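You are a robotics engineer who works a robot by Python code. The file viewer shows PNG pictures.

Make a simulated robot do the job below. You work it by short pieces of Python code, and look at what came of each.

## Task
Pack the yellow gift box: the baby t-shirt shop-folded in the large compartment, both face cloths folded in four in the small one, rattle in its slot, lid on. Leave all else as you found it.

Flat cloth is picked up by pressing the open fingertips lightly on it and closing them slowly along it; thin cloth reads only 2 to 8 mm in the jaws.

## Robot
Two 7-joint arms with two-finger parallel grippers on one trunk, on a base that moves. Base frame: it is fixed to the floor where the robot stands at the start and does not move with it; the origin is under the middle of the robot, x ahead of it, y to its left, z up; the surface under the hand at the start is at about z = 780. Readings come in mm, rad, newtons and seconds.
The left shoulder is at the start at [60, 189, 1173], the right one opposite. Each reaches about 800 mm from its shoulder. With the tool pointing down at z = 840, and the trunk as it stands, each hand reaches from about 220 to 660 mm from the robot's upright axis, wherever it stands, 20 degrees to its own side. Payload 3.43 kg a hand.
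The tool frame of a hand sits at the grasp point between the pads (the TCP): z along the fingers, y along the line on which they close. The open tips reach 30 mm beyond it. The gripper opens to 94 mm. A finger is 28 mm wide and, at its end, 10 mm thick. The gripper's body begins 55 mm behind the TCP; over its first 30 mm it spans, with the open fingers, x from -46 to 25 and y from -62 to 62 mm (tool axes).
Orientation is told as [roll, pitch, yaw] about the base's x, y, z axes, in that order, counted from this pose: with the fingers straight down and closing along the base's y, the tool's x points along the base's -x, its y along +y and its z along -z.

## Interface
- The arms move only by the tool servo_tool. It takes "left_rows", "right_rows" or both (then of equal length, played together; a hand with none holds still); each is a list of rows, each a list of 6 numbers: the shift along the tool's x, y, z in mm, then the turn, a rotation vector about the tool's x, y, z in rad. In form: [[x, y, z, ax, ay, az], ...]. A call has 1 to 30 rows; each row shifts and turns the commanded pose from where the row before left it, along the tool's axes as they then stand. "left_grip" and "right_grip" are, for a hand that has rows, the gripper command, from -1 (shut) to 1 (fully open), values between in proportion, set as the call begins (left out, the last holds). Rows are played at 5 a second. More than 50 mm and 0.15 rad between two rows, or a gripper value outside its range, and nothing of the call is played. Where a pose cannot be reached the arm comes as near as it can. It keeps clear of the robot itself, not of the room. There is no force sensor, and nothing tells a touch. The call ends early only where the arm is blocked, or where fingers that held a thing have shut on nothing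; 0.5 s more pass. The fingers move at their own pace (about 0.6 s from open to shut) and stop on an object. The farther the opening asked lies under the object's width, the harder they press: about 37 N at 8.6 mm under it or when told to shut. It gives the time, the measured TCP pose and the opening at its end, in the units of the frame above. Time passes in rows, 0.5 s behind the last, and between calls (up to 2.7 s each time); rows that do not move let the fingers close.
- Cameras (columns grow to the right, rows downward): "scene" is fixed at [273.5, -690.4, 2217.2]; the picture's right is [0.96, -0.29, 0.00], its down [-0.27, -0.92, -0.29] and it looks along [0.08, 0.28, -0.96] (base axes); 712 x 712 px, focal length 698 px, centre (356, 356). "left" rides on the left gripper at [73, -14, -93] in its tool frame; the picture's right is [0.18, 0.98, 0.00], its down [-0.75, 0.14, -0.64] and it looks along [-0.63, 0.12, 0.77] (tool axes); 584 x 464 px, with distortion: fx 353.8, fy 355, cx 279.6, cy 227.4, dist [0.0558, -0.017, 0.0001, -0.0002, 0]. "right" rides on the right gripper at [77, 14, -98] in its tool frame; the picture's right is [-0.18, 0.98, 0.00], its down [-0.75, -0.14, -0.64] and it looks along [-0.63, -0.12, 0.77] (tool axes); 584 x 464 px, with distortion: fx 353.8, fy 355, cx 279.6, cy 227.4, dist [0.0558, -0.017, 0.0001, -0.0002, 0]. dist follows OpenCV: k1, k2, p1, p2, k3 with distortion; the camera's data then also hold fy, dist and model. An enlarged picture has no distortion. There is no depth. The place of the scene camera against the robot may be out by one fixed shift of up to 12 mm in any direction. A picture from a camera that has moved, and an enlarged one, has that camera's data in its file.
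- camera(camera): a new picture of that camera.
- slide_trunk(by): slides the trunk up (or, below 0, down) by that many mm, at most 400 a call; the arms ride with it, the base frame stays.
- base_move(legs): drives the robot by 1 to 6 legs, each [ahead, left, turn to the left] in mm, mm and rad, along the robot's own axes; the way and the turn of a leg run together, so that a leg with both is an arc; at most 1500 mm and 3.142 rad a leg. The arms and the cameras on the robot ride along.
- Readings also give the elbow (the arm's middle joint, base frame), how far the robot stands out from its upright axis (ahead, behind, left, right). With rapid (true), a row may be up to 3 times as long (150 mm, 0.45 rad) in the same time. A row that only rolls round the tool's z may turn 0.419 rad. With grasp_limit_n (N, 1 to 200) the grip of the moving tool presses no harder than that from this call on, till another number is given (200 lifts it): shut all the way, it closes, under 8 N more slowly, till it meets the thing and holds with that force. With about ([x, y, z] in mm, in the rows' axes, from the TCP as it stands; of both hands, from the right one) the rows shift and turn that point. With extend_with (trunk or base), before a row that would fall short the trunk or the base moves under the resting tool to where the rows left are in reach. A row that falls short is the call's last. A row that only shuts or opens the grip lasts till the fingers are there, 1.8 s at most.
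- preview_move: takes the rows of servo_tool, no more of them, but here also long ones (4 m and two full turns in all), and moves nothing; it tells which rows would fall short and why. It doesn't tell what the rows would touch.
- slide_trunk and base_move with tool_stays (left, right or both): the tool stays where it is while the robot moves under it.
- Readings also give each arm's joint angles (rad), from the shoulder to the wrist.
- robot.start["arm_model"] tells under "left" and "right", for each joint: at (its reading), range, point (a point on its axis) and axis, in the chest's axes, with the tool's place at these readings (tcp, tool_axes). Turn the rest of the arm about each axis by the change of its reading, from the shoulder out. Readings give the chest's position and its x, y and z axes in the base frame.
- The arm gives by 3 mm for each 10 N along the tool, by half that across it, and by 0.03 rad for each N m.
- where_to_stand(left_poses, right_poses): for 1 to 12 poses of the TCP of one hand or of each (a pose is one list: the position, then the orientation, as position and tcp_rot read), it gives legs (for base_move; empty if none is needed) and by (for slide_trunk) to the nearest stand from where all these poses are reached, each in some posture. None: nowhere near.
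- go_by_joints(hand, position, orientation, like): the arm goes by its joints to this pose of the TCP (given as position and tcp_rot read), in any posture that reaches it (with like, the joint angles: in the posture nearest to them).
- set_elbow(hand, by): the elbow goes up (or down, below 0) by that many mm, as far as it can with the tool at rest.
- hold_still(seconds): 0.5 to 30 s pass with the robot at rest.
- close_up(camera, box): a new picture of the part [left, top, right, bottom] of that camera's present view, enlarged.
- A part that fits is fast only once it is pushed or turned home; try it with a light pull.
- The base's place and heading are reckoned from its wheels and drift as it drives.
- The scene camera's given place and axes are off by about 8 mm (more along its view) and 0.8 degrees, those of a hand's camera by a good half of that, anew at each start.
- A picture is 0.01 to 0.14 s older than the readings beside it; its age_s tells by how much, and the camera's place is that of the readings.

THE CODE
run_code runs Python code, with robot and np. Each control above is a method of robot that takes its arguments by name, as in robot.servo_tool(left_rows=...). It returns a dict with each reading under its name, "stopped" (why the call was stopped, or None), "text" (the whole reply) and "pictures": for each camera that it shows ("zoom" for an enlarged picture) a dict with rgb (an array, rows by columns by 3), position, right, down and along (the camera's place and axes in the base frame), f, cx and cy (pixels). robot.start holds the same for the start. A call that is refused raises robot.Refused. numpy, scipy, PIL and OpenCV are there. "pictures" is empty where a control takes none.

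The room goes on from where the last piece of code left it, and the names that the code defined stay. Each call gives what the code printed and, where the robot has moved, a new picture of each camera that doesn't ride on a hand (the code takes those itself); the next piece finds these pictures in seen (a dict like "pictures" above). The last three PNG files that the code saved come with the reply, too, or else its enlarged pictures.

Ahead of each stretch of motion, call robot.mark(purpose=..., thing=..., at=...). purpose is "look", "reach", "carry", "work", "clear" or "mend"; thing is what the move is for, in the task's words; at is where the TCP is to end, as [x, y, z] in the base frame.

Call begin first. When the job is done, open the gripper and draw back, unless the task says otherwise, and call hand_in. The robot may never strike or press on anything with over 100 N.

Request:
begin()

```text
The code runs in /workdir/runs/start0.
t: 0.0
left_position: [413.4, 46.8, 938.6]
left_tcp_rot: [0.0, -0.003, 0.007]
left_gripper_width: 94.0
left_joint angles: [-0.38, 0.567, 0.356, 1.784, 0.002, 0.431, 0.386]
left_elbow: [276.0, 102.0, 1375.1]
right_position: [270.3, -482.9, 935.0]
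right_tcp_rot: [-0.005, -0.004, 0.003]
right_gripper_width: 94.0
right_joint angles: [0.951, 0.527, 0.38, 1.857, 0.0, 0.367, -0.955]
right_elbow: [191.9, -372.8, 1379.9]
trunk travel left (down, up): [-745.0, 245.0]
robot x, y, heading: [1.1, 0.0, 0.003]
stands out: [460.0, 230.0, 270.0, 540.0]
chest position: [1.5, -1.5, 1172.5]
chest axes: [[1.0, 0.0, -0.0013], [0.0, 1.0, 0.0014], [0.0013, -0.0014, 1.0]]
at 0 s; pictures: scene
```

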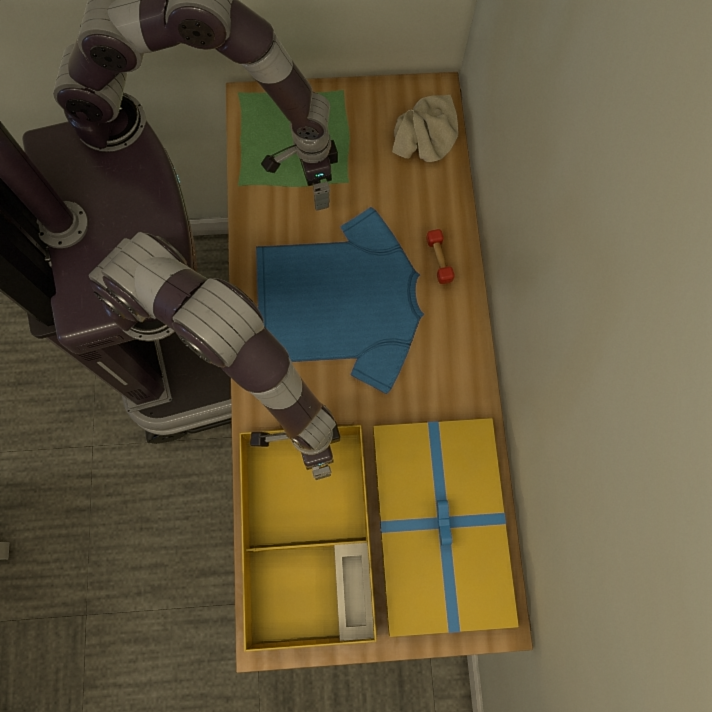

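```python
import numpy as np, cv2, json
from PIL import Image
print(robot.start.keys())
for k,v in robot.start.items():
    if k not in('pictures','text'): print(k, v)
p=robot.start['pictures']['scene']
print({k:v for k,v in p.items() if k!='rgb'})
def save(p,name):
    Image.fromarray(np.asarray(p['rgb']).astype(np.uint8)).save(name)
Z={}
for n,box in dict(top=[220,60,480,240],shirt=[240,190,480,410],box=[225,400,545,680]).items():
    r=robot.close_up(camera='scene',box=box)
    Z[n]=r['pictures']['zoom']; save(Z[n],n+'.png')
    print({k:v for k,v in Z[n].items() if k!='rgb'}, Z[n]['rgb'].shape)
```

```text
dict_keys(['stopped', 'text', 't', 'left_position', 'left_tcp_rot', 'left_gripper_width', 'left_joint angles', 'left_elbow', 'right_position', 'right_tcp_rot', 'right_gripper_width', 'right_joint angles', 'right_elbow', 'trunk travel left (down, up)', 'robot x, y, heading', 'stands out', 'chest position', 'chest axes', 'pictures', 'arm_model'])
stopped None
t 0.0
left_position [413.4, 46.8, 938.6]
left_tcp_rot [0.0, -0.003, 0.007]
left_gripper_width 94.0
left_joint angles [-0.38, 0.567, 0.356, 1.784, 0.002, 0.431, 0.386]
left_elbow [276.0, 102.0, 1375.1]
right_position [270.3, -482.9, 935.0]
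right_tcp_rot [-0.005, -0.004, 0.003]
right_gripper_width 94.0
right_joint angles [0.951, 0.527, 0.38, 1.857, 0.0, 0.367, -0.955]
right_elbow [191.9, -372.8, 1379.9]
trunk travel left (down, up) [-745.0, 245.0]
robot x, y, heading [1.1, 0.0, 0.003]
stands out [460.0, 230.0, 270.0, 540.0]
chest position [1.5, -1.5, 1172.5]
chest axes [[1.0, 0.0, -0.0013], [0.0, 1.0, 0.0014], [0.0013, -0.0014, 1.0]]
arm_model {'left': {'at': [-0.38013, 0.56706, 0.3557, 1.78355, 0.00105, 0.4304, 0.38607], 'range': [[-2.25147, 2.25147], [-0.31416, 2.70526], [-0.45379, 1.65806], [0.03491, 2.56563], [-2.86234, 2.86234], [-2.00713, 0.95993], [-3.00197, 3.00197]], 'point': [[58.6, 190.3, -99.8], [58.5, 190.5, 0.2], [137.5, 159.0, 134.3], [274.4, 104.4, 202.7], [337.5, 79.1, 139.0], [409.8, 50.1, -27.7], [410.2, 49.8, -97.7]], 'axis': [[-0.0013, 0.0014, 1.0], [0.3711, 0.9286, -0.0008], [0.3711, 0.9286, -0.0008], [0.3711, 0.9286, -0.0008], [-0.3927, 0.1577, 0.906], [0.3701, 0.929, -0.0013], [-0.0056, 0.0036, 1.0]], 'slides': [False, False, False, False, False, False, False], 'tcp': [410.9, 49.3, -232.7], 'tool_axes': [[-1.0, -0.007, -0.0056], [-0.007, 1.0, -0.0037], [0.0056, -0.0036, -1.0]]}, 'right': {'at': [0.95103, 0.52761, 0.38135, 1.85738, 0.00035, 0.36687, -0.95435], 'range': [[-2.25147, 2.25147], [-0.31416, 2.70526], [-0.45379, 1.65806], [0.03491, 2.56563], [-2.86234, 2.86234], [-2.00713, 0.95993], [-3.00197, 3.00197]], 'point': [[58.6, -187.3, -99.3], [58.5, -187.2, 0.7], [104.7, -252.1, 138.1], [189.8, -371.3, 208.5], [227.0, -423.4, 140.8], [266.4, -478.5, -30.2], [266.8, -479.1, -100.2]], 'axis': [[0.0013, -0.0014, -1.0], [0.814, 0.5809, 0.0003], [0.814, 0.5809, 0.0003], [0.814, 0.5809, 0.0003], [0.214, -0.2995, -0.9298], [0.8142, 0.5806, 0.0004], [0.0062, -0.008, -0.9999]], 'slides': [False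, False, False, False, False, False, False], 'tcp': [267.7, -480.2, -235.2], 'tool_axes': [[-1.0, -0.0031, -0.0062], [-0.003, 1.0, -0.008], [0.0062, -0.008, -0.9999]]}}
{'position': array([ 273.5, -690.4, 2217.2]), 'right': array([ 0.9583, -0.2858,  0.    ]), 'down': array([-0.2735, -0.917 , -0.2905]), 'along': array([ 0.083 ,  0.2784, -0.9569]), 'f': 697.9, 'cx': 356.0, 'cy': 356.0, 'age_s': 0.088}
{'position': array([ 273.5, -690.4, 2217.2]), 'right': array([ 0.9583, -0.2858,  0.    ]), 'down': array([-0.2735, -0.917 , -0.2905]), 'along': array([ 0.083 ,  0.2784, -0.9569]), 'f': 1911.1, 'cx': 372.4, 'cy': 920.1, 'age_s': 0.088} (712, 712, 3)
{'position': array([ 273.5, -690.4, 2217.2]), 'right': array([ 0.9583, -0.2858,  0.    ]), 'down': array([-0.2735, -0.917 , -0.2905]), 'along': array([ 0.083 ,  0.2784, -0.9569]), 'f': 2070.4, 'cx': 344.1, 'cy': 522.1, 'age_s': 0.088} (712, 712, 3)
{'position': array([ 273.5, -690.4, 2217.2]), 'right': array([ 0.9583, -0.2858,  0.    ]), 'down': array([-0.2735, -0.917 , -0.2905]), 'along': array([ 0.083 ,  0.2784, -0.9569]), 'f': 1552.8, 'cx': 291.5, 'cy': -53.4, 'age_s': 0.088} (712, 712, 3)
at 0 s; pictures: top.png, shirt.png, box.png
```

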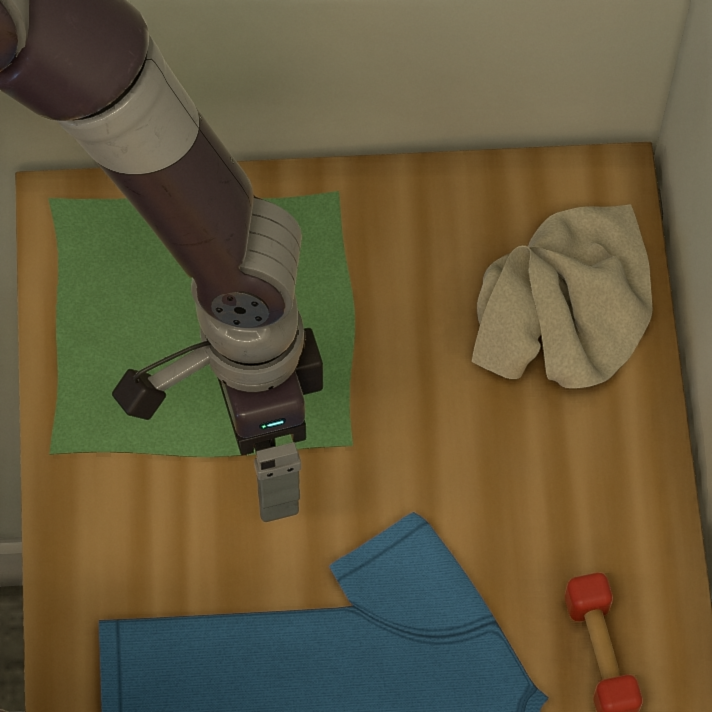

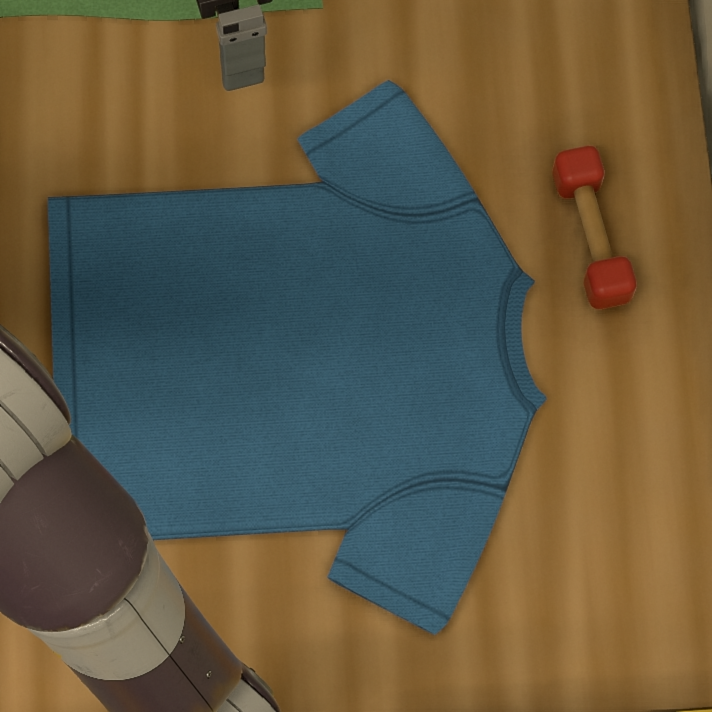

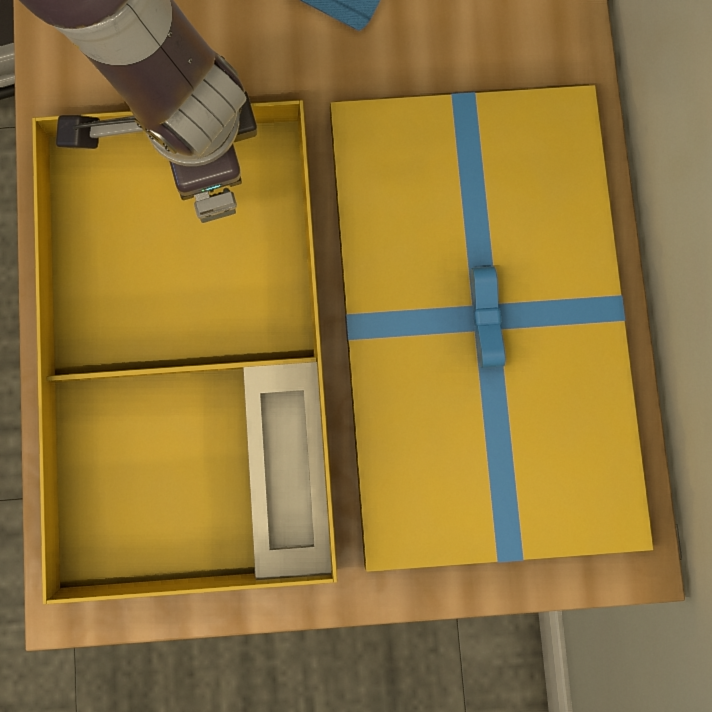

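```python
def bp(p,u,v,z):
    if 'dist' in p and p.get('dist') is not None:
        K=np.array([[p['f'],0,p['cx']],[0,p.get('fy',p['f']),p['cy']],[0,0,1.]])
        x,y=cv2.undistortPoints(np.array([[[u,v]]],float),K,np.array(p['dist'],float)).ravel()
    else:
        x=(u-p['cx'])/p['f']; y=(v-p['cy'])/p['f']
    d=np.array(p['along'])+x*np.array(p['right'])+y*np.array(p['down'])
    o=np.array(p['position']); return o+d*(z-o[2])/d[2]
S0=robot.start['pictures']['scene']
np.set_printoptions(precision=1,suppress=True)
for n,(u,v) in dict(TL=(227,83),TR=(459,72),BL=(237,671),BR=(532,650)).items(): print(n,bp(S0,u,v,780))
for n,pts in dict(top=[(50,198),(339,192),(352,444),(51,453),(472,361),(632,205),(530,247),(560,388)],shirt=[(48,198),(322,183),(297,139),(390,80),(477,197),(534,281),(546,400),(507,488),(440,634),(328,576),(348,527),(160,540),(578,170),(610,282)]).items():
    for u,v in pts: print(n,(u,v),bp(Z[n],u,v,782))
for h in ('left','right'):
    r=robot.camera(camera=h); p=r['pictures'][h]; Z[h+'0']=p; save(p,h+'.png'); print({k:v for k,v in p.items() if k!='rgb'})
```

```text
TL [295.4 485.5 780. ]
TR [848.8 353.9 780. ]
BL [   4.2 -805.   780. ]
BR [ 552.4 -930.1  780. ]
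top (50, 198) [315.3 449.9 782. ]
top (339, 192) [562.6 382.8 782. ]
top (352, 444) [502.1 136.9 782. ]
top (51, 453) [255.2 201.6 782. ]
top (472, 361) [624.  184.9 782. ]
top (632, 205) [807.4 295.6 782. ]
top (530, 247) [707.4 280.  782. ]
top (560, 388) [688.4 138.  782. ]
shirt (48, 198) [255.8  38.4 782. ]
shirt (322, 183) [459.1  -9.1 782. ]
shirt (297, 139) [451.2  32.  782. ]
shirt (390, 80) [534.4  60.  782. ]
shirt (477, 197) [568.7 -54.1 782. ]
shirt (534, 281) [ 588.7 -132.3  782. ]
shirt (546, 400) [ 567.6 -225.2  782. ]
shirt (507, 488) [ 519.1 -281.9  782. ]
shirt (440, 634) [ 439.7 -372.3  782. ]
shirt (328, 576) [ 375.3 -308.3  782. ]
shirt (348, 527) [ 399.6 -277.2  782. ]
shirt (160, 540) [ 266.7 -247.8  782. ]
shirt (578, 170) [649.5 -54.5 782. ]
shirt (610, 282) [ 643.2 -149.4  782. ]
{'position': array([ 339.9,   31.4, 1031.2]), 'right': array([-0.2,  1. , -0. ]), 'down': array([0.8, 0.1, 0.6]), 'along': array([ 0.6,  0.1, -0.8]), 'f': 353.8, 'cx': 279.6, 'cy': 227.4, 'fy': 355.0, 'dist': array([ 0.1, -0. ,  0. , -0. ,  0. ]), 'model': 'radial', 'age_s': 0.044}
{'position': array([ 192.4, -468.3, 1032.7]), 'right': array([ 0.2,  1. , -0. ]), 'down': array([ 0.8, -0.1,  0.6]), 'along': array([ 0.6, -0.1, -0.8]), 'f': 353.8, 'cx': 279.6, 'cy': 227.4, 'fy': 355.0, 'dist': array([ 0.1, -0. ,  0. , -0. ,  0. ]), 'model': 'radial', 'age_s': 0.032}
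at 0 s; pictures: left.png, right.png
```

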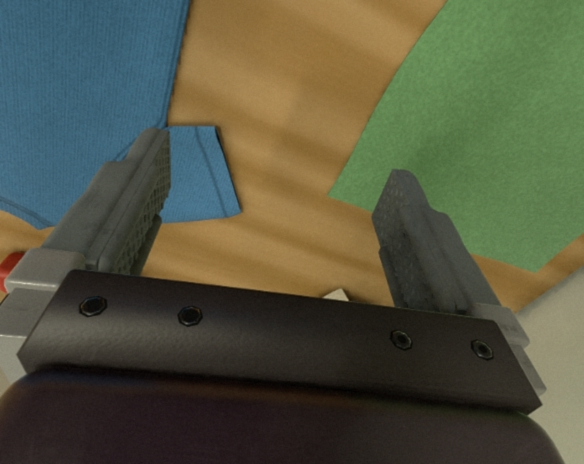

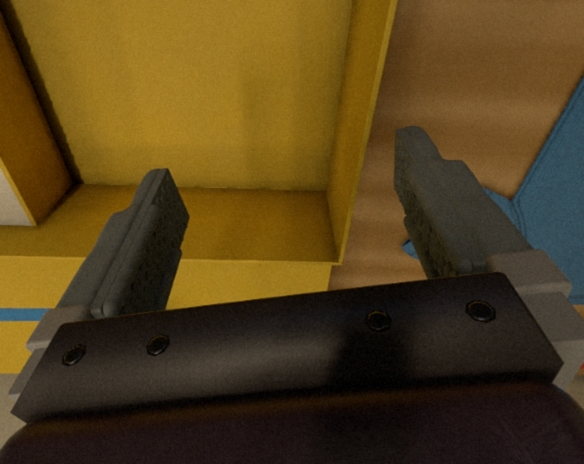

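```python
np.set_printoptions(precision=3,suppress=True)
for h in ('left0','right0'): print({k:v for k,v in Z[h].items() if k!='rgb'})
for n,box in dict(collar=[350,235,470,355],beige=[375,80,475,180],slot=[300,520,480,660]).items():
    r=robot.close_up(camera='scene',box=box)
    Z[n]=r['pictures']['zoom']; save(Z[n],n+'.png')
```

```text
{'position': array([ 339.9,   31.4, 1031.2]), 'right': array([-0.189,  0.982, -0.001]), 'down': array([0.75 , 0.145, 0.645]), 'along': array([ 0.633,  0.122, -0.764]), 'f': 353.8, 'cx': 279.6, 'cy': 227.4, 'fy': 355.0, 'dist': array([ 0.056, -0.017,  0.   , -0.   ,  0.   ]), 'model': 'radial', 'age_s': 0.044}
{'position': array([ 192.4, -468.3, 1032.7]), 'right': array([ 0.183,  0.983, -0.004]), 'down': array([ 0.751, -0.137,  0.646]), 'along': array([ 0.634, -0.121, -0.763]), 'f': 353.8, 'cx': 279.6, 'cy': 227.4, 'fy': 355.0, 'dist': array([ 0.056, -0.017,  0.   , -0.   ,  0.   ]), 'model': 'radial', 'age_s': 0.032}
at 0 s; pictures: collar.png, beige.png, slot.png
```

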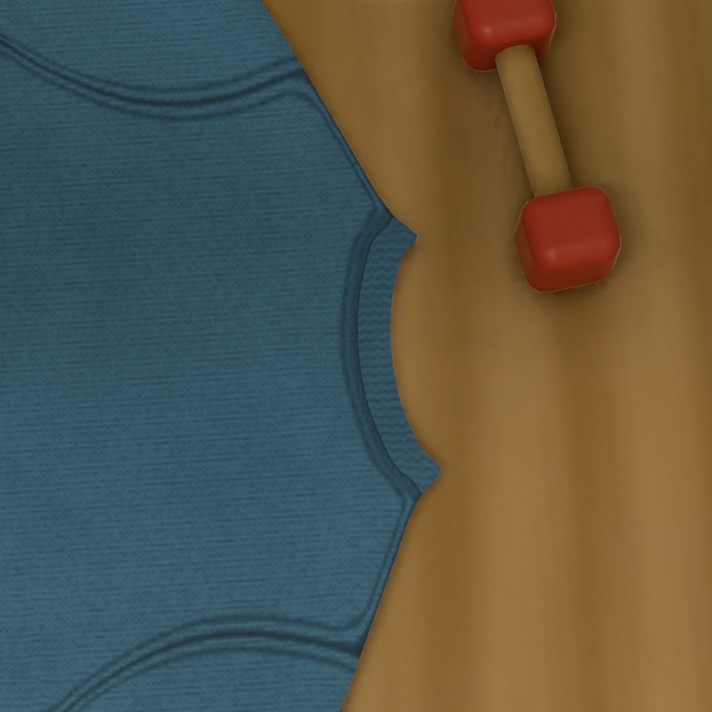

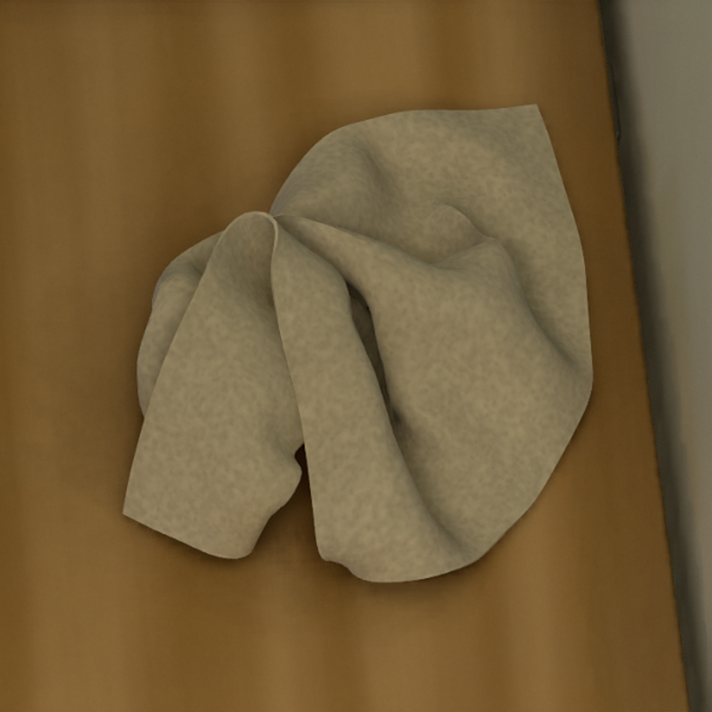

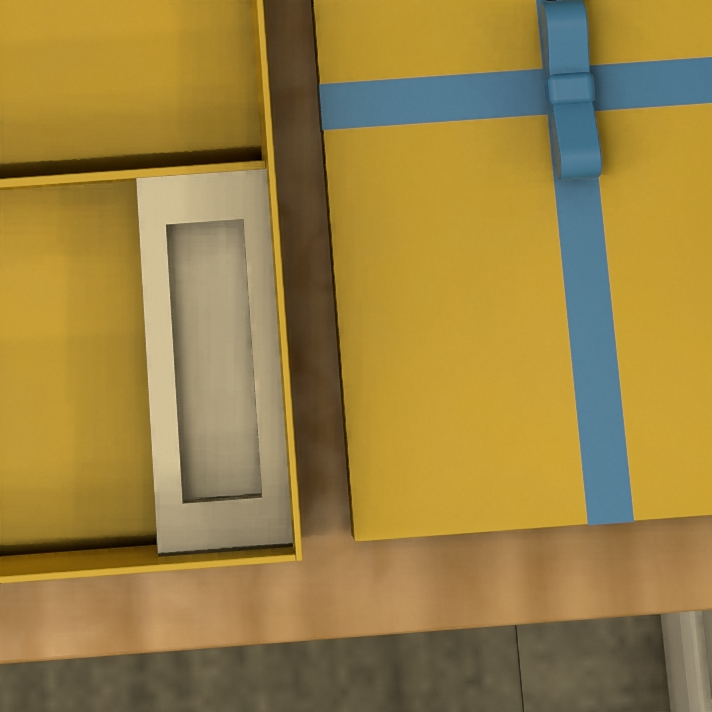

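```python
for n,(c,box) in dict(lz=('left',[100,0,420,300]),rz=('right',[20,60,420,320]),rz2=('right',[380,40,584,290])).items():
    r=robot.close_up(camera=c,box=box)
    Z[n]=r['pictures']['zoom']; save(Z[n],n+'.png'); print({k:v for k,v in Z[n].items() if k!='rgb'},Z[n]['rgb'].shape)
```

```text
{'position': array([ 339.9,   31.4, 1031.2]), 'right': array([-0.189,  0.982, -0.001]), 'down': array([0.75 , 0.145, 0.645]), 'along': array([ 0.633,  0.122, -0.764]), 'f': 555.0, 'cx': 321.7, 'cy': 348.7, 'age_s': 0.044} (462, 584, 3)
{'position': array([ 192.4, -468.3, 1032.7]), 'right': array([ 0.183,  0.983, -0.004]), 'down': array([ 0.751, -0.137,  0.646]), 'along': array([ 0.634, -0.121, -0.763]), 'f': 526.4, 'cx': 376.7, 'cy': 285.2, 'age_s': 0.032} (462, 584, 3)
{'position': array([ 192.4, -468.3, 1032.7]), 'right': array([ 0.183,  0.983, -0.004]), 'down': array([ 0.751, -0.137,  0.646]), 'along': array([ 0.634, -0.121, -0.763]), 'f': 665.3, 'cx': 22.9, 'cy': 345.3, 'age_s': 0.032} (462, 584, 3)
at 0 s; pictures: lz.png, rz.png, rz2.png
```

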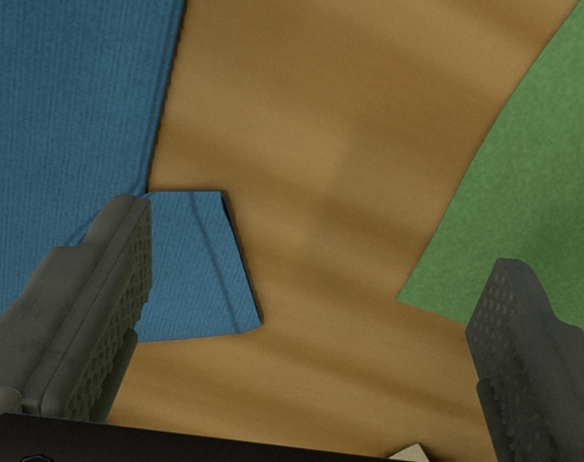

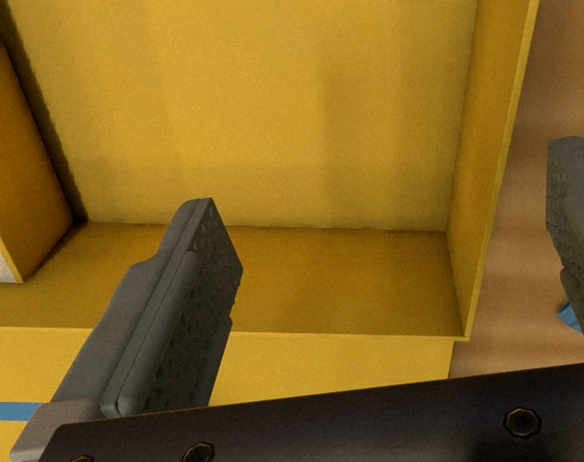

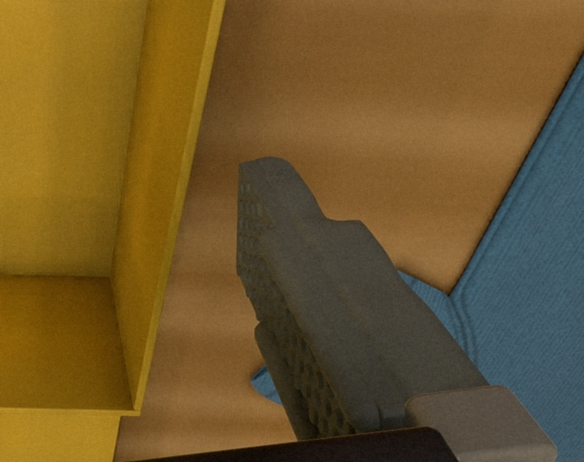

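```python
np.set_printoptions(precision=1,suppress=True)
def ray(p,u,v):
    o=np.array(p['position']); q=bp(p,u,v,o[2]-100); d=q-o; return o,d/np.linalg.norm(d)
def tri(*obs):
    A=np.zeros((3,3));b=np.zeros(3)
    for p,u,v in obs:
        o,d=ray(p,u,v); M=np.eye(3)-np.outer(d,d); A+=M;b+=M@o
    X=np.linalg.solve(A,b)
    return X,[float(np.linalg.norm(np.cross(X-ray(*o)[0],ray(*o)[1]))) for o in obs]
pairs=[('sleeveL low',('lz',221,191),('shirt',297,139)),('sleeveL up',('lz',262,324),('shirt',390,80)),('green',('lz',396,299),('top',352,444)),('beige',('lz',417,443),('top',472,361)),
('armpitR',('rz2',450,294),('shirt',348,527)),('sleeveR up',('rz2',251,379),('shirt',440,634)),('box rim',('rz',469,340),('box',302,101))]
for n,a,b in pairs:
    print(n,bp(Z[a[0]],a[1],a[2],783),bp(Z[b[0]],b[1],b[2],783),tri((Z[a[0]],a[1],a[2]),(Z[b[0]],b[1],b[2])))
print('box floor corner',bp(Z['rz'],446,231,783),bp(Z['rz'],83,222,783))
for z in (830,840,850,860): print(z,bp(Z['rz'],467,337,z),[bp(Z['box'],u,v,z) for u,v in [(33,118),(302,101),(336,582),(43,603)]])
```

```text
sleeveL low [459.    5.8 783. ] [451.   31.5 783. ] (array([444. ,  10.9, 820.1]), [2.901641754849167, 2.9016417548491678])
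sleeveL up [534.1  34.4 783. ] [534.2  59.5 783. ] (array([524.5,  39.9, 805.4]), [8.51138052700167, 8.511380527001622])
green [503.2 103.9 783. ] [502.  136.4 783. ] (array([490.7, 105.1, 815.7]), [11.942117006079231, 11.942117006079256])
beige [615.9 150.8 783. ] [623.8 184.3 783. ] (array([618.3, 163.1, 790.2]), [14.460454242622738, 14.460454242622763])
armpitR [ 404.8 -308.7  783. ] [ 399.5 -277.5  783. ] (array([ 405.8, -290.2,  778. ]), [14.915291957283179, 14.915291957283175])
sleeveR up [ 443.1 -396.8  783. ] [ 439.5 -372.5  783. ] (array([ 439.5, -385.9,  788.3]), [12.002127557976825, 12.002127557977012])
box rim [ 459.2 -454.9  783. ] [ 364.1 -420.8  783. ] (array([ 356.4, -450. ,  882.5]), [10.383139625256284, 10.38313962525634])
box floor corner [ 367.1 -461.4  783. ] [ 324.  -662.5  783. ]
830 [ 406.4 -458.3  830. ] [array([ 123.8, -375.1,  830. ]), array([ 361.1, -429.7,  830. ]), array([ 271.6, -825.8,  830. ]), array([  34.6, -772. ,  830. ])]
840 [ 395.8 -458.8  840. ] [array([ 124.9, -377.4,  840. ]), array([ 360.5, -431.5,  840. ]), array([ 271.6, -824.9,  840. ]), array([  36.3, -771.4,  840. ])]
850 [ 385.3 -459.3  850. ] [array([ 126. , -379.7,  850. ]), array([ 359.9, -433.4,  850. ]), array([ 271.7, -823.9,  850. ]), array([  38. , -770.8,  850. ])]
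860 [ 374.7 -459.8  860. ] [array([ 127., -382.,  860.]), array([ 359.3, -435.3,  860. ]), array([ 271.7, -822.9,  860. ]), array([  39.7, -770.2,  860. ])]
at 0 s; pictures: none, as the robot has not moved
```

```python
from scipy.spatial.transform import Rotation as Rot, Slerp
from scipy.optimize import least_squares
TH=np.radians(-12.9)
EA=np.array([np.cos(TH),np.sin(TH),0]);EB=np.array([-np.sin(TH),np.cos(TH),0]);EZ=np.array([0,0,1.])
MT=np.stack([EA,EB,EZ],1)
def W(a,b,z): return MT@np.array([a,b,z],float)
def T(p): return MT.T@np.array(p,float)
R0=np.diag([-1.,1,-1])
def Rrpy(r): return Rot.from_euler('xyz',r).as_matrix()@R0
def rpy(R): return Rot.from_matrix(R@R0).as_euler('xyz')
def RT(yaw=0,ta=0,tb=0):
    # yaw about z in table frame, then lean about table a and b axes (deg)
    return MT@Rot.from_rotvec(np.radians([ta,tb,0])).as_matrix()@Rot.from_euler('z',yaw,degrees=True).as_matrix()@R0
def P(a,b,z,yaw=0,ta=0,tb=0):
    # pose from the place of the finger TIPS in the table frame
    R=RT(yaw,ta,tb); return (W(a,b,z)-30*R[:,2],R)
last=dict(robot.start)
def meas(h,r=None):
    r=r or last; return (np.array(r[h+'_position'],float),Rrpy(r[h+'_tcp_rot']))
cmd={h:meas(h) for h in('left','right')}
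def tip(h):
    p,R=meas(h); return T(p+30*R[:,2])
def rows_of(start,poses):
    out=[];p,R=start
    for q,Q in poses:
        out.append([float(x) for x in np.r_[R.T@(q-p),Rot.from_matrix(R.T@Q).as_rotvec()]]);p,R=q,Q
    return out
def prev(L=None,R=None,**k):
    a={}
    if L: a['left_rows']=rows_of(cmd['left'],L)
    if R: a['right_rows']=rows_of(cmd['right'],R)
    r=robot.preview_move(**a,**k); return r['text']
# scene camera correction
def proj(p,X):
    d=np.array(X,float)-np.array(p['position']); x=d@np.array(p['right'])/(d@np.array(p['along'])); y=d@np.array(p['down'])/(d@np.array(p['along']))
    if p.get('dist') is not None:
        k=p['dist']; r2=x*x+y*y; s=1+k[0]*r2+k[1]*r2*r2; x*=s;y*=s
    return np.array([p['cx']+p['f']*x,p['cy']+p.get('fy',p['f'])*y])
SC=np.zeros(6)
def fix(p,sc=None):
    sc=SC if sc is None else sc
    if abs(p['position'][2]-2217.2)>1: return p
    q=dict(p);Q=Rot.from_rotvec(sc[3:]).as_matrix()
    q['position']=np.array(p['position'])+sc[:3]
    for k in('right','down','along'): q[k]=Q@np.array(p[k])
    return q
cal=[(Z[b[0]],(b[1],b[2]),bp(Z[a[0]],a[1],a[2],783),4.) for n,a,b in pairs if n not in('box rim','beige')]
def solve_cal():
    def res(sc):
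        o=[]
        for p,uv,X,s in cal: o+=list((bp(fix(p,sc),uv[0],uv[1],X[2])-X)[:2]/s)
        return np.r_[o,sc[:3]/10,sc[3:]/0.012]
    r=least_squares(res,np.zeros(6)); return r.x,r.fun
SC,f=solve_cal(); print(SC[:3],np.degrees(SC[3:]),f)
pl,Rl=meas('left')
print('finger tip px',[proj(fix(Z['shirt']),pl+Rl@np.array([x,-57,30])) for x in(-14,14)])
def tp(p,u,v,z=783): return T(bp(fix(p),u,v,z))
for n,(u,v) in dict(TL=(227,83),TR=(459,72),BL=(237,671),BR=(532,650)).items(): print(n,tp(S0,u,v,780))
for u,v in [(48,198),(322,183),(297,139),(390,80),(477,197),(534,281),(546,400),(507,488),(440,634),(328,576),(348,527),(160,540),(578,170),(610,282)]: print((u,v),tp(Z['shirt'],u,v))
print([tp(Z['box'],u,v,865) for u,v in [(33,118),(302,101),(336,582),(43,603)]])
def shift(poses,da,db): return [(p-W(da,db,0),R) for p,R in poses]
L=[P(268,40,900),P(268,40,783),P(268,10,830),P(268,-25,790)]
R=[P(490,105,900,32),P(490,105,783,32),P(490,10,880,0),P(490,-95,790,-32)]
for db in (0,-60,-120):
    print(db,prev(shift(L,0,db),shift(R,0,db)))
```

```text
[ 1.1 -7.1  0.1] [-0.7 -0.2  0.1] [-1.2 -0.7  0.7 -0.9  0.4  0.7 -0.2  1.4  0.2 -0.2  0.1 -0.7  0.  -1.
 -0.3  0.1]
finger tip px [array([263.2,  82.9]), array([224.8,  93.3])]
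TL [190.9 504.7 780. ]
TR [754.9 503.5 780. ]
BL [ 194.9 -807.2  780. ]
BR [ 758.2 -806.2  780. ]
(48, 198) [251.7  66.6 783. ]
(322, 183) [459.   66.6 783. ]
(297, 139) [442.2 104.4 783. ]
(390, 80) [516.5 150.  783. ]
(477, 197) [575.4  48.  783. ]
(534, 281) [612.4 -22.9 783. ]
(546, 400) [ 612.8 -117.4  783. ]
(507, 488) [ 578.5 -183.1  783. ]
(440, 634) [ 521.7 -288.5  783. ]
(328, 576) [ 444.8 -241.   783. ]
(348, 527) [ 461.5 -205.5  783. ]
(160, 540) [ 325.8 -206.9  783. ]
(578, 170) [653.9  65.7 783. ]
(610, 282) [669.1 -27.2 783. ]
[array([ 220.5, -368. ,  865. ]), array([ 457.2, -367.5,  865. ]), array([ 459.1, -763.1,  865. ]), array([ 222. , -763.8,  865. ])]
0 every row is in reach
-60 every row is in reach
-120 right hand would fall short: row 1 (row 1: joint 6 at its end (1 is at the shoulder); short by 5.0 mm and 0.0 rad; another posture of the arm reaches the last pose; with extend_with the robot looks for a place from which the rows are in reach)
at 0 s; pictures: scene
```

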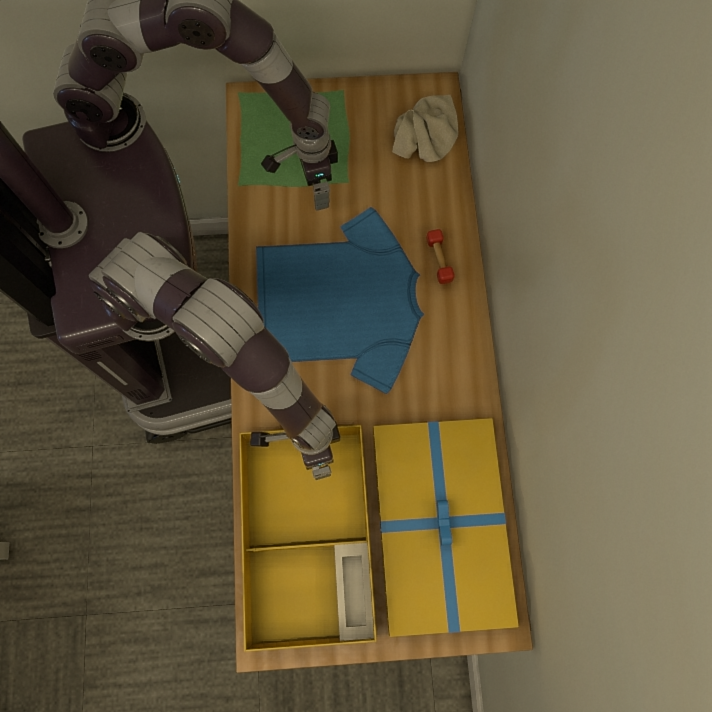

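```python
AM=robot.start['arm_model']
def fk(h,q,chest=None):
    m=AM[h]; pts=[np.array(x,float) for x in m['point']]+[np.array(m['tcp'],float)]; ax=[np.array(x,float)/np.linalg.norm(x) for x in m['axis']]
    Rr=np.eye(3);t=np.zeros(3);out=[]
    for i in range(7):
        out.append(Rr@pts[i]+t)
        Q=Rot.from_rotvec(ax[i]*(q[i]-m['at'][i])).as_matrix()
        t=t+Rr@(pts[i]-Q@pts[i]);Rr=Rr@Q
    out.append(Rr@pts[7]+t)
    Rt=Rr@np.array(m['tool_axes']).T
    cp,cR=chest if chest else (np.array(last['chest position']),np.array(last['chest axes']).T)
    return np.array([cp+cR@x for x in out]),cR@Rt
def ik(h,pose,q0,chest=None):
    rg=np.array(AM[h]['range']);q0=np.clip(q0,rg[:,0]+1e-3,rg[:,1]-1e-3)
    def res(q):
        pts,Rt=fk(h,q,chest)
        U,_,V=np.linalg.svd(Rt)
        return np.r_[pts[-1]-pose[0],300*Rot.from_matrix((U@V).T@pose[1]).as_rotvec(),0.5*(q-q0)]
    r=least_squares(res,q0,bounds=(rg[:,0],rg[:,1])); return r.x,np.linalg.norm(r.fun[:6])
def spheres(h,q,chest=None):
    pts,Rt=fk(h,q,chest);S=[]
    for i,rad in zip(range(1,6),(58,55,50,45,45)):
        for s in np.linspace(0,1,8): S.append(np.r_[pts[i]*(1-s)+pts[i+1]*s,rad])
    cam=np.array([73,-14,-93]) if h=='left' else np.array([77,14,-98])
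    for x,rad in [((-10,0,-110),45),((-10,30,-72),36),((-10,-30,-72),36),(cam,27),((0,0,0),22),((0,0,-30),30)]: S.append(np.r_[pts[-1]+Rt@np.array(x,float),rad])
    return np.array(S)
def stand(a,b,phi,z=1172.5):
    p=W(a,b,z); return (p,Rot.from_euler('z',TH+np.radians(phi)).as_matrix())
def clear(L,R,chest=None):
    ql=np.array(last['left_joint angles']);qr=np.array(last['right_joint angles']);o=[]
    for l,r in zip(L,R):
        ql,el=ik('left',l,ql,chest);qr,er=ik('right',r,qr,chest)
        A=spheres('left',ql,chest);B=spheres('right',qr,chest)
        D=np.linalg.norm(A[:,None,:3]-B[None,:,:3],axis=2)-A[:,None,3]-B[None,:,3]
        o.append((round(D.min()),round(el),round(er)))
    return o
L1=[P(268,40,783),P(268,10,830),P(268,-25,790)]
R1=[P(490,105,783,32),P(490,10,880,0),P(490,-95,790,-32)]
L2=[P(268,-180,783),P(268,-150,830),P(268,-115,790)]
R2=[P(490,-245,783,-32),P(490,-150,880,0),P(490,-45,790,32)]
for st in [(0,0,13),(0,-60,13),(0,-120,13),(0,-180,13),(0,-250,13),(30,-150,25),(30,-200,30),(30,-250,35)]:
    c=stand(*st); print(st,clear(L1,R1,c),clear(L2,R2,c),'swapped',clear(R2,L2,c))
```

```text
(0, 0, 13) [(-28, 0, 0), (22, 0, 0), (34, 0, 0)] [(-10, 0, 0), (-9, 0, 0), (-26, 0, 0)] swapped [(-6, 65, 0), (5, 22, 0), (20, 0, 0)]
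(0, -60, 13) [(-27, 0, 0), (28, 0, 0), (44, 0, 0)] [(7, 0, 0), (9, 0, 0), (-28, 0, 0)] swapped [(-41, 36, 0), (-27, 1, 0), (-1, 0, 0)]
(0, -120, 13) [(1, 0, 0), (31, 0, 0), (52, 0, 0)] [(26, 0, 0), (17, 0, 0), (-30, 0, 0)] swapped [(-61, 10, 0), (-34, 0, 0), (-8, 0, 0)]
(0, -180, 13) [(19, 0, 27), (40, 0, 0), (63, 0, 0)] [(35, 0, 0), (24, 0, 0), (-31, 0, 0)] swapped [(-80, 0, 0), (-33, 0, 0), (-10, 0, 0)]
(0, -250, 13) [(31, 0, 68), (59, 0, 16), (83, 0, 0)] [(44, 0, 0), (29, 0, 0), (-15, 0, 0)] swapped [(-79, 0, 0), (-21, 0, 0), (-6, 0, 0)]
(30, -150, 25) [(9, 0, 0), (55, 0, 0), (70, 0, 0)] [(18, 0, 0), (26, 0, 0), (-8, 0, 0)] swapped [(-92, 5, 0), (-69, 0, 0), (-42, 0, 0)]
(30, -200, 30) [(38, 0, 0), (66, 0, 0), (84, 0, 0)] [(31, 0, 0), (34, 0, 0), (1, 0, 0)] swapped [(-78, 0, 0), (-76, 0, 0), (-50, 0, 0)]
(30, -250, 35) [(57, 0, 2), (69, 0, 0), (84, 0, 0)] [(50, 0, 0), (51, 0, 0), (15, 0, 0)] swapped [(-68, 0, 0), (-84, 0, 0), (-59, 0, 0)]
at 0 s; pictures: none, as the robot has not moved
```

```python
print(T(30*RT(0,30,0)[:,2]))
L1=[P(268,40,783),P(268,10,830,0,15),P(268,-35,790,0,30)]
R1=[P(492,108,783,32),P(492,10,880,0,15),P(492,-105,790,-32,30)]
L2=[P(268,-180,783),P(268,-150,830,0,-15),P(268,-105,790,0,-35)]
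R2=[P(492,-247,783,-32),P(492,-150,880,0,-10),P(492,-35,790,32,-20)]
L3=[P(565,-10,785,90),P(430,-10,900,90),P(275,-10,790,90)]
R3=[P(565,-130,785,-90),P(430,-130,900,-90),P(275,-130,790,-90)]
for st in [(0,-120,13),(0,-150,13),(10,-160,20),(20,-180,25),(20,-200,28)]:
    c=stand(*st); print(st,clear(L1,R1,c),clear(L2,R2,c))
for uv in [(130,410),(140,425),(232,415),(232,427),(152,437)]: print(uv,bp(fix(S0),*uv,150),T(bp(fix(S0),*uv,150)))
r=robot.close_up(camera='scene',box=[0,200,260,460]); save(r['pictures']['zoom'],'base.png')
```

```text
[  0.  15. -26.]
(0, -120, 13) [(1, 0, 0), (9, 0, 0), (23, 0, 0)] [(27, 0, 0), (70, 0, 0), (57, 0, 0)]
(0, -150, 13) [(10, 0, 13), (11, 0, 0), (22, 0, 0)] [(32, 0, 0), (25, 0, 0), (3, 0, 9)]
(10, -160, 20) [(20, 0, 0), (25, 0, 0), (31, 0, 0)] [(34, 0, 0), (35, 0, 0), (14, 0, 0)]
(20, -180, 25) [(30, 0, 0), (36, 0, 0), (36, 0, 0)] [(36, 0, 0), (70, 0, 0), (70, 0, 0)]
(20, -200, 28) [(39, 0, 0), (45, 0, 0), (42, 0, 0)] [(43, 0, 0), (50, 0, 0), (36, 0, 0)]
(130, 410) [-242.3  -93.3  150. ] [-215.4 -145.1  150. ]
(140, 425) [-222.7 -146.8  150. ] [-184.3 -192.8  150. ]
(232, 415) [  48.3 -195.   150. ] [  90.6 -179.3  150. ]
(232, 427) [  39.7 -230.5  150. ] [  90.1 -215.9  150. ]
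(152, 437) [-195.8 -192.5  150. ] [-147.9 -231.3  150. ]
at 0 s; pictures: base.png
```

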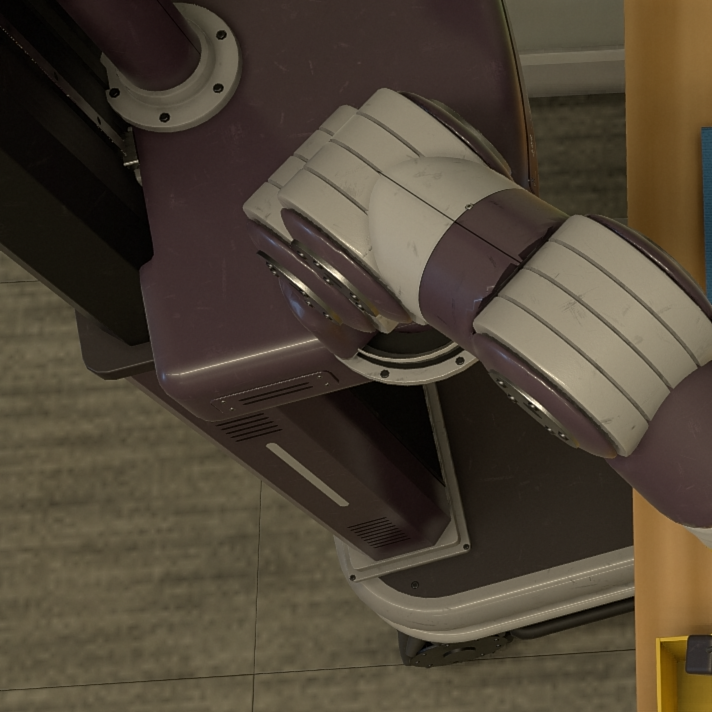

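```python
from scipy.interpolate import PchipInterpolator, CubicSpline
H=('left','right')
def upd(r):
    global last
    last={**last,**{k:v for k,v in r.items() if k!='pictures'}}
def G(w): return float(np.clip(2*w/94-1,-1,1))
def curve(start,wps,ts=None):
    ps=[start]+list(wps)
    X=np.array([p+30*R[:,2] for p,R in ps])
    if ts is None:
        d=[np.linalg.norm(X[i+1]-X[i])+150*Rot.from_matrix(ps[i][1].T@ps[i+1][1]).magnitude()+1e-3 for i in range(len(ps)-1)]
        ts=np.r_[0,np.cumsum(d)]/np.sum(d)
    f=PchipInterpolator(ts,X) if len(ps)>2 else (lambda s:X[0]+(X[1]-X[0])*s)
    sl=Slerp(ts,Rot.from_matrix([R for p,R in ps]))
    def g(s):
        R=sl(float(np.clip(s,0,1))).as_matrix(); return (f(s)-30*R[:,2],R)
    return g
def ease(n,ramp=0.22):
    t=(np.arange(n)+.5)/n; v=np.minimum(1,np.minimum(t,1-t)/ramp+0.12); return np.cumsum(v)/v.sum()
def plan(wp,v=40,w=0.13,ts=None,nmin=1):
    cs={h:curve(cmd[h],wp[h],ts) for h in wp}
    for n in range(nmin,200):
        ss=ease(n); out={h:[cs[h](s) for s in ss] for h in wp}
        ok=True
        for h in wp:
            r=np.array(rows_of(cmd[h],out[h]))
            if np.linalg.norm(r[:,:3],axis=1).max()>v or np.linalg.norm(r[:,3:],axis=1).max()>w: ok=False
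        if ok: return out
def status():
    s=''
    for h in H:
        p,R=meas(h); e=T(p-cmd[h][0]); s+=f"{h}: tip {tip(h)} err {e} rot {np.degrees(Rot.from_matrix(R@cmd[h][1].T).magnitude()):.1f} w {last[h+'_gripper_width']} | "
    print(s,'t',last['t'])
def play(out,grip={},quiet=False,**k):
    n=len(next(iter(out.values())))
    nch=int(np.ceil(n/30)); idx=np.array_split(np.arange(n),nch)
    for ii in idx:
        a={}
        for h in out:
            a[h+'_rows']=rows_of(cmd[h],[out[h][i] for i in ii])
            if h in grip: a[h+'_grip']=G(grip[h])
        r=robot.servo_tool(**a,**k); upd(r)
        for h in out: cmd[h]=out[h][ii[-1]]
        if r['stopped']:
            print('STOPPED',r['stopped']); status()
            for h in out: cmd[h]=meas(h)
            raise RuntimeError('stopped')
    if not quiet: status()
    return r
def go(L=None,R=None,gl=None,gr=None,v=40,w=0.13,ts=None,nmin=1,check=False,quiet=False,**k):
    wp={h:x for h,x in zip(H,(L,R)) if x}
    out=plan(wp,v,w,ts,nmin)
    if check:
        n=len(next(iter(out.values()))); ii=np.unique(np.round(np.linspace(0,n-1,min(n,30))).astype(int))
        sub={h:[out[h][i] for i in ii] for h in out}
        t=prev(sub.get('left'),sub.get('right'))
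        if check=='only':
            i2=ii[::3].tolist()+[n-1]
            print(n,'rows',t,clear([out['left'][i] if 'left' in out else cmd['left'] for i in i2],[out['right'][i] if 'right' in out else cmd['right'] for i in i2])); return
        if 'every row is in reach' not in t: raise RuntimeError(t)
    return play(out,{h:g for h,g in zip(H,(gl,gr)) if g is not None},quiet,**k)
def mark(purpose,thing,pose): robot.mark(purpose=purpose,thing=thing,at=[float(x) for x in pose[0]])
def resync():
    for h in H: cmd[h]=meas(h)
def drive(a,b,phi,**k):
    x,y,th=last['robot x, y, heading']; tgt=W(a,b,0); dth=TH+np.radians(phi)-th
    d=Rot.from_euler('z',-(th+dth/2)).as_matrix()@np.array([tgt[0]-x,tgt[1]-y,0])
    r=robot.base_move(legs=[[float(d[0]),float(d[1]),float(dth)]],**k); upd(r); resync()
    x,y,th=last['robot x, y, heading']; print('base',T([x,y,0]),np.degrees(th-TH),r['stopped']); return r
def cam(h,name=None):
    p=robot.camera(camera=h)['pictures'][h]; Z[name or h]=p; save(p,(name or h)+'.png'); return p
def zoom(c,box,name):
    p=robot.close_up(camera=c,box=box)['pictures']['zoom']; Z[name]=p; save(p,name+'.png'); return p
mark('reach','baby t-shirt',P(270,42,783))
r=drive(15,-170,23); print(r['text']); status()
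go([P(272,42,850)],[P(490,-150,900,15),P(492,106,850,32)],gl=36,gr=36,check='only')
```

```text
base [  11.5 -168.2    0. ] 22.812169855763244 None
t: 2.1
left_position: [374.0, -47.9, 938.5]
left_tcp_rot: [0.0, -0.002, 0.182]
left_gripper_width: 94.0
left_joint angles: [-0.38, 0.567, 0.354, 1.782, 0.0, 0.433, 0.387]
left_elbow: [228.9, -17.0, 1375.0]
right_position: [325.0, -594.5, 935.3]
right_tcp_rot: [-0.005, -0.003, 0.178]
right_gripper_width: 94.0
right_joint angles: [0.951, 0.529, 0.38, 1.857, 0.0, 0.368, -0.953]
right_elbow: [229.0, -500.0, 1380.1]
trunk travel left (down, up): [-745.0, 245.0]
robot x, y, heading: [-26.3, -166.5, 0.173]
stands out: [460.0, 250.0, 270.0, 540.0]
chest position: [-23.2, -167.2, 1172.6]
chest axes: [[0.9848, 0.1738, -0.0013], [-0.1738, 0.9848, 0.0013], [0.0015, -0.0011, 1.0]]
left: tip [375.3  36.8 908.5] err [0. 0. 0.] rot 0.0 w 94.0 | right: tip [ 449.7 -507.   905.3] err [0. 0. 0.] rot 0.0 w 94.0 |  t 2.1
21 rows every row is in reach [(254, 0, 0), (254, 0, 0), (240, 0, 0), (161, 0, 0), (96, 0, 0), (59, 0, 0), (45, 0, 0), (37, 0, 0)]
at 2 s; pictures: scene
```

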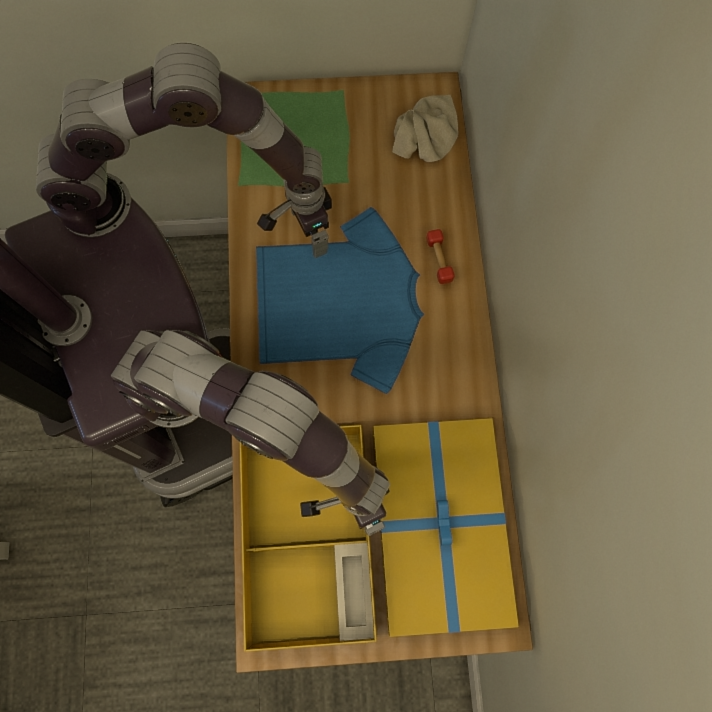

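```python
S1=seen['scene']
cam('right','r1');cam('left','l1');zoom('scene',[225,400,545,680],'box1');zoom('scene',[240,190,480,410],'shirt1')
go([P(272,42,850)],[P(490,-150,900,15),P(492,106,850,32)],gl=36,gr=36)
cam('left','l2');cam('right','r2');save(Z['r1'],'r1b.png')
```

```text
left: tip [271.   42.6 850.3] err [-1.   0.6  0.3] rot 0.2 w 35.9 | right: tip [490.9 106.6 850.7] err [-1.1  0.6  0.7] rot 0.1 w 35.9 |  t 7.3
at 7 s; pictures: scene, l2.png, r2.png, r1b.png
```

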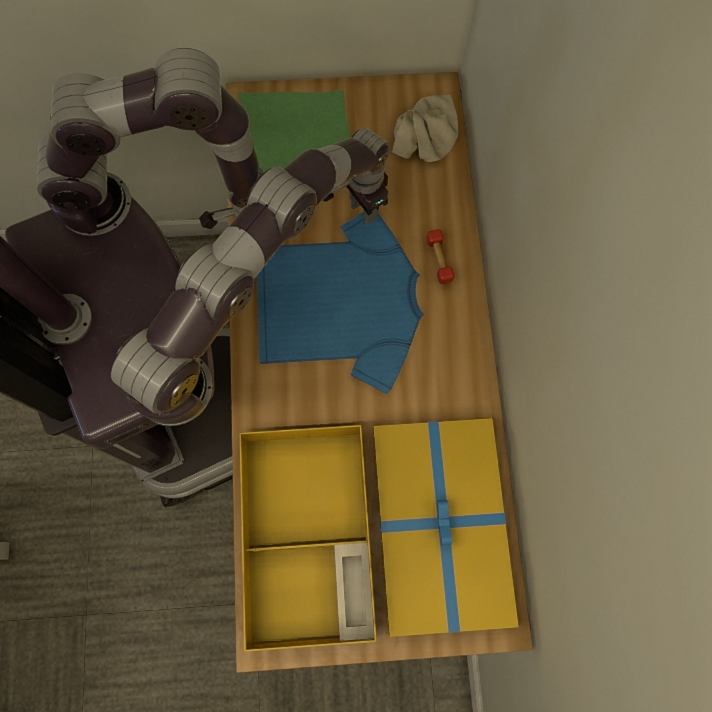

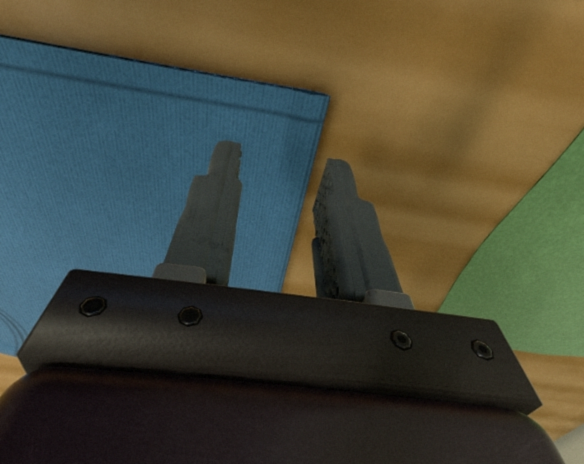

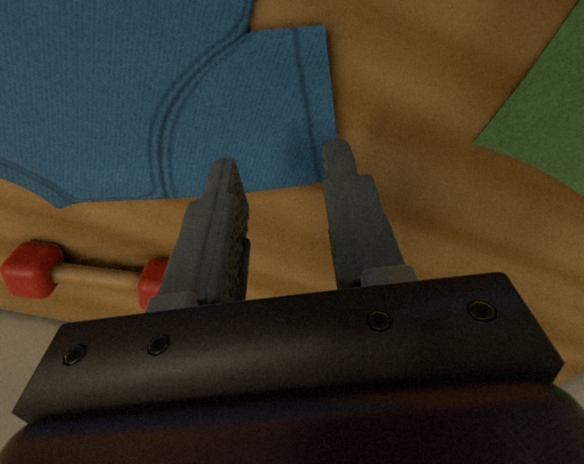

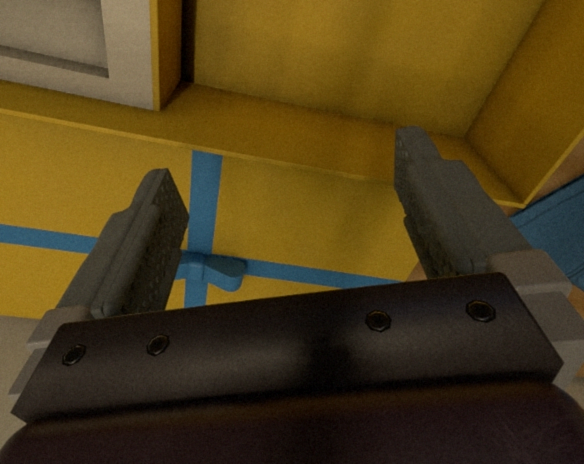

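```python
print('hem corner',tp(Z['l2'],330,96),'edge',tp(Z['l2'],284,290))
print('cuff low',tp(Z['r2'],326,26),'cuff pt',tp(Z['r2'],335,137),'top edge',tp(Z['r2'],322,182),tp(Z['r2'],250,192),'armpit',tp(Z['r2'],250,31),'green',tp(Z['r2'],473,142),'collar',tp(Z['r2'],59,209))
X,e=tri((Z['r2'],326,26),(Z['lz'],221,191));print(T(X),e)
X,e=tri((Z['r2'],473,142),(Z['lz'],396,299));print(T(X),e)
X,e=tri((Z['r1'],524,208),(Z['rz'],469,340));print('rim',T(X),e)
X,e=tri((Z['r1'],465,137),(Z['rz'],446,231));print('floor',T(X),e)
for h,n in (('left','l2'),('right','r2')):
    p,R=meas(h); print([proj(Z[n],p+R@np.array([x,y,30])) for x in (14,) for y in(-28,-18,18,28)])
```

```text
hem corner [260.3  66.6 783. ] edge [419.6  73.  783. ]
cuff low [444.3 112.5 783. ] cuff pt [493.9 142.8 783. ] top edge [524.9 149.2 783. ] [549.3 107.9 783. ] armpit [459.5  78.8 783. ] green [468.  220.6 783. ] collar [609.7  -8.5 783. ]
[442.3 109.4 792.4] [1.5470542505613543, 1.547054250561505]
[463.9 211.5 792.3] [2.2734171686693077, 2.2734171686693183]
rim [ 461.3 -365.3  870.3] [1.5332765379478144, 1.5332765379477065]
floor [ 458.2 -368.   789.5] [1.664076001664108, 1.664076001664185]
[array([214.9, 127.5]), array([242.3, 132.3]), array([336.3, 148.5]), array([361.5, 152.7])]
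[array([205.5, 156.7]), array([229.5, 152.6]), array([318.9, 136.8]), array([344.9, 132.1])]
at 7 s; pictures: none, as the robot has not moved
```

```python
LA=(274,43,0);RA=(500,114,30)
def at(A,z,ta=0,tb=0): return P(A[0],A[1],z,A[2],ta,tb)
def lag(h): return float((meas(h)[0]-cmd[h][0])[2])
def touch(A,z0,step=2.0,zmin=772,want=1.3):
    # A: hand -> function of z giving the pose; lowers until the height lags
    z={h:z0[h] if isinstance(z0,dict) else z0 for h in A}; base={h:lag(h) for h in A}; done={h:False for h in A}
    while not all(done.values()):
        for h in A:
            if not done[h]: z[h]-=step
        play({h:[A[h](z[h])] for h in A if not done[h]},quiet=True)
        print({h:(z[h],round(tip(h)[2],1),round(lag(h),1)) for h in A})
        for h in A:
            if lag(h)-base[h]>want or z[h]<=zmin: done[h]=True
    return z
go([at(LA,794)],[at(RA,794)],v=20)
zz=touch({'left':lambda z:at(LA,z),'right':lambda z:at(RA,z)},794,step=2.5)
status();cam('left');cam('right')
```

```text
left: tip [273.4  43.7 794.6] err [-0.6  0.7  0.6] rot 0.2 w 35.9 | right: tip [499.3 114.3 795.1] err [-0.7  0.3  1.1] rot 0.1 w 35.9 |  t 8.5
{'left': (791.5, np.float64(791.8), 0.3), 'right': (791.5, np.float64(792.7), 1.2)}
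{'left': (789.0, np.float64(789.8), 0.8), 'right': (789.0, np.float64(790.5), 1.5)}
{'left': (786.5, np.float64(786.6), 0.1), 'right': (786.5, np.float64(787.3), 0.8)}
{'left': (784.0, np.float64(785.0), 1.0), 'right': (784.0, np.float64(785.4), 1.4)}
{'left': (781.5, np.float64(782.6), 1.1), 'right': (781.5, np.float64(784.9), 3.4)}
{'left': (779.0, np.float64(782.0), 3.0), 'right': (781.5, np.float64(785.0), 3.5)}
left: tip [272.8  43.3 782. ] err [-1.3  0.3  3. ] rot 0.2 w 35.9 | right: tip [499.2 114.5 785. ] err [-0.8  0.4  3.5] rot 0.3 w 35.9 |  t 11.6
at 12 s; pictures: scene, left.png, right.png
```

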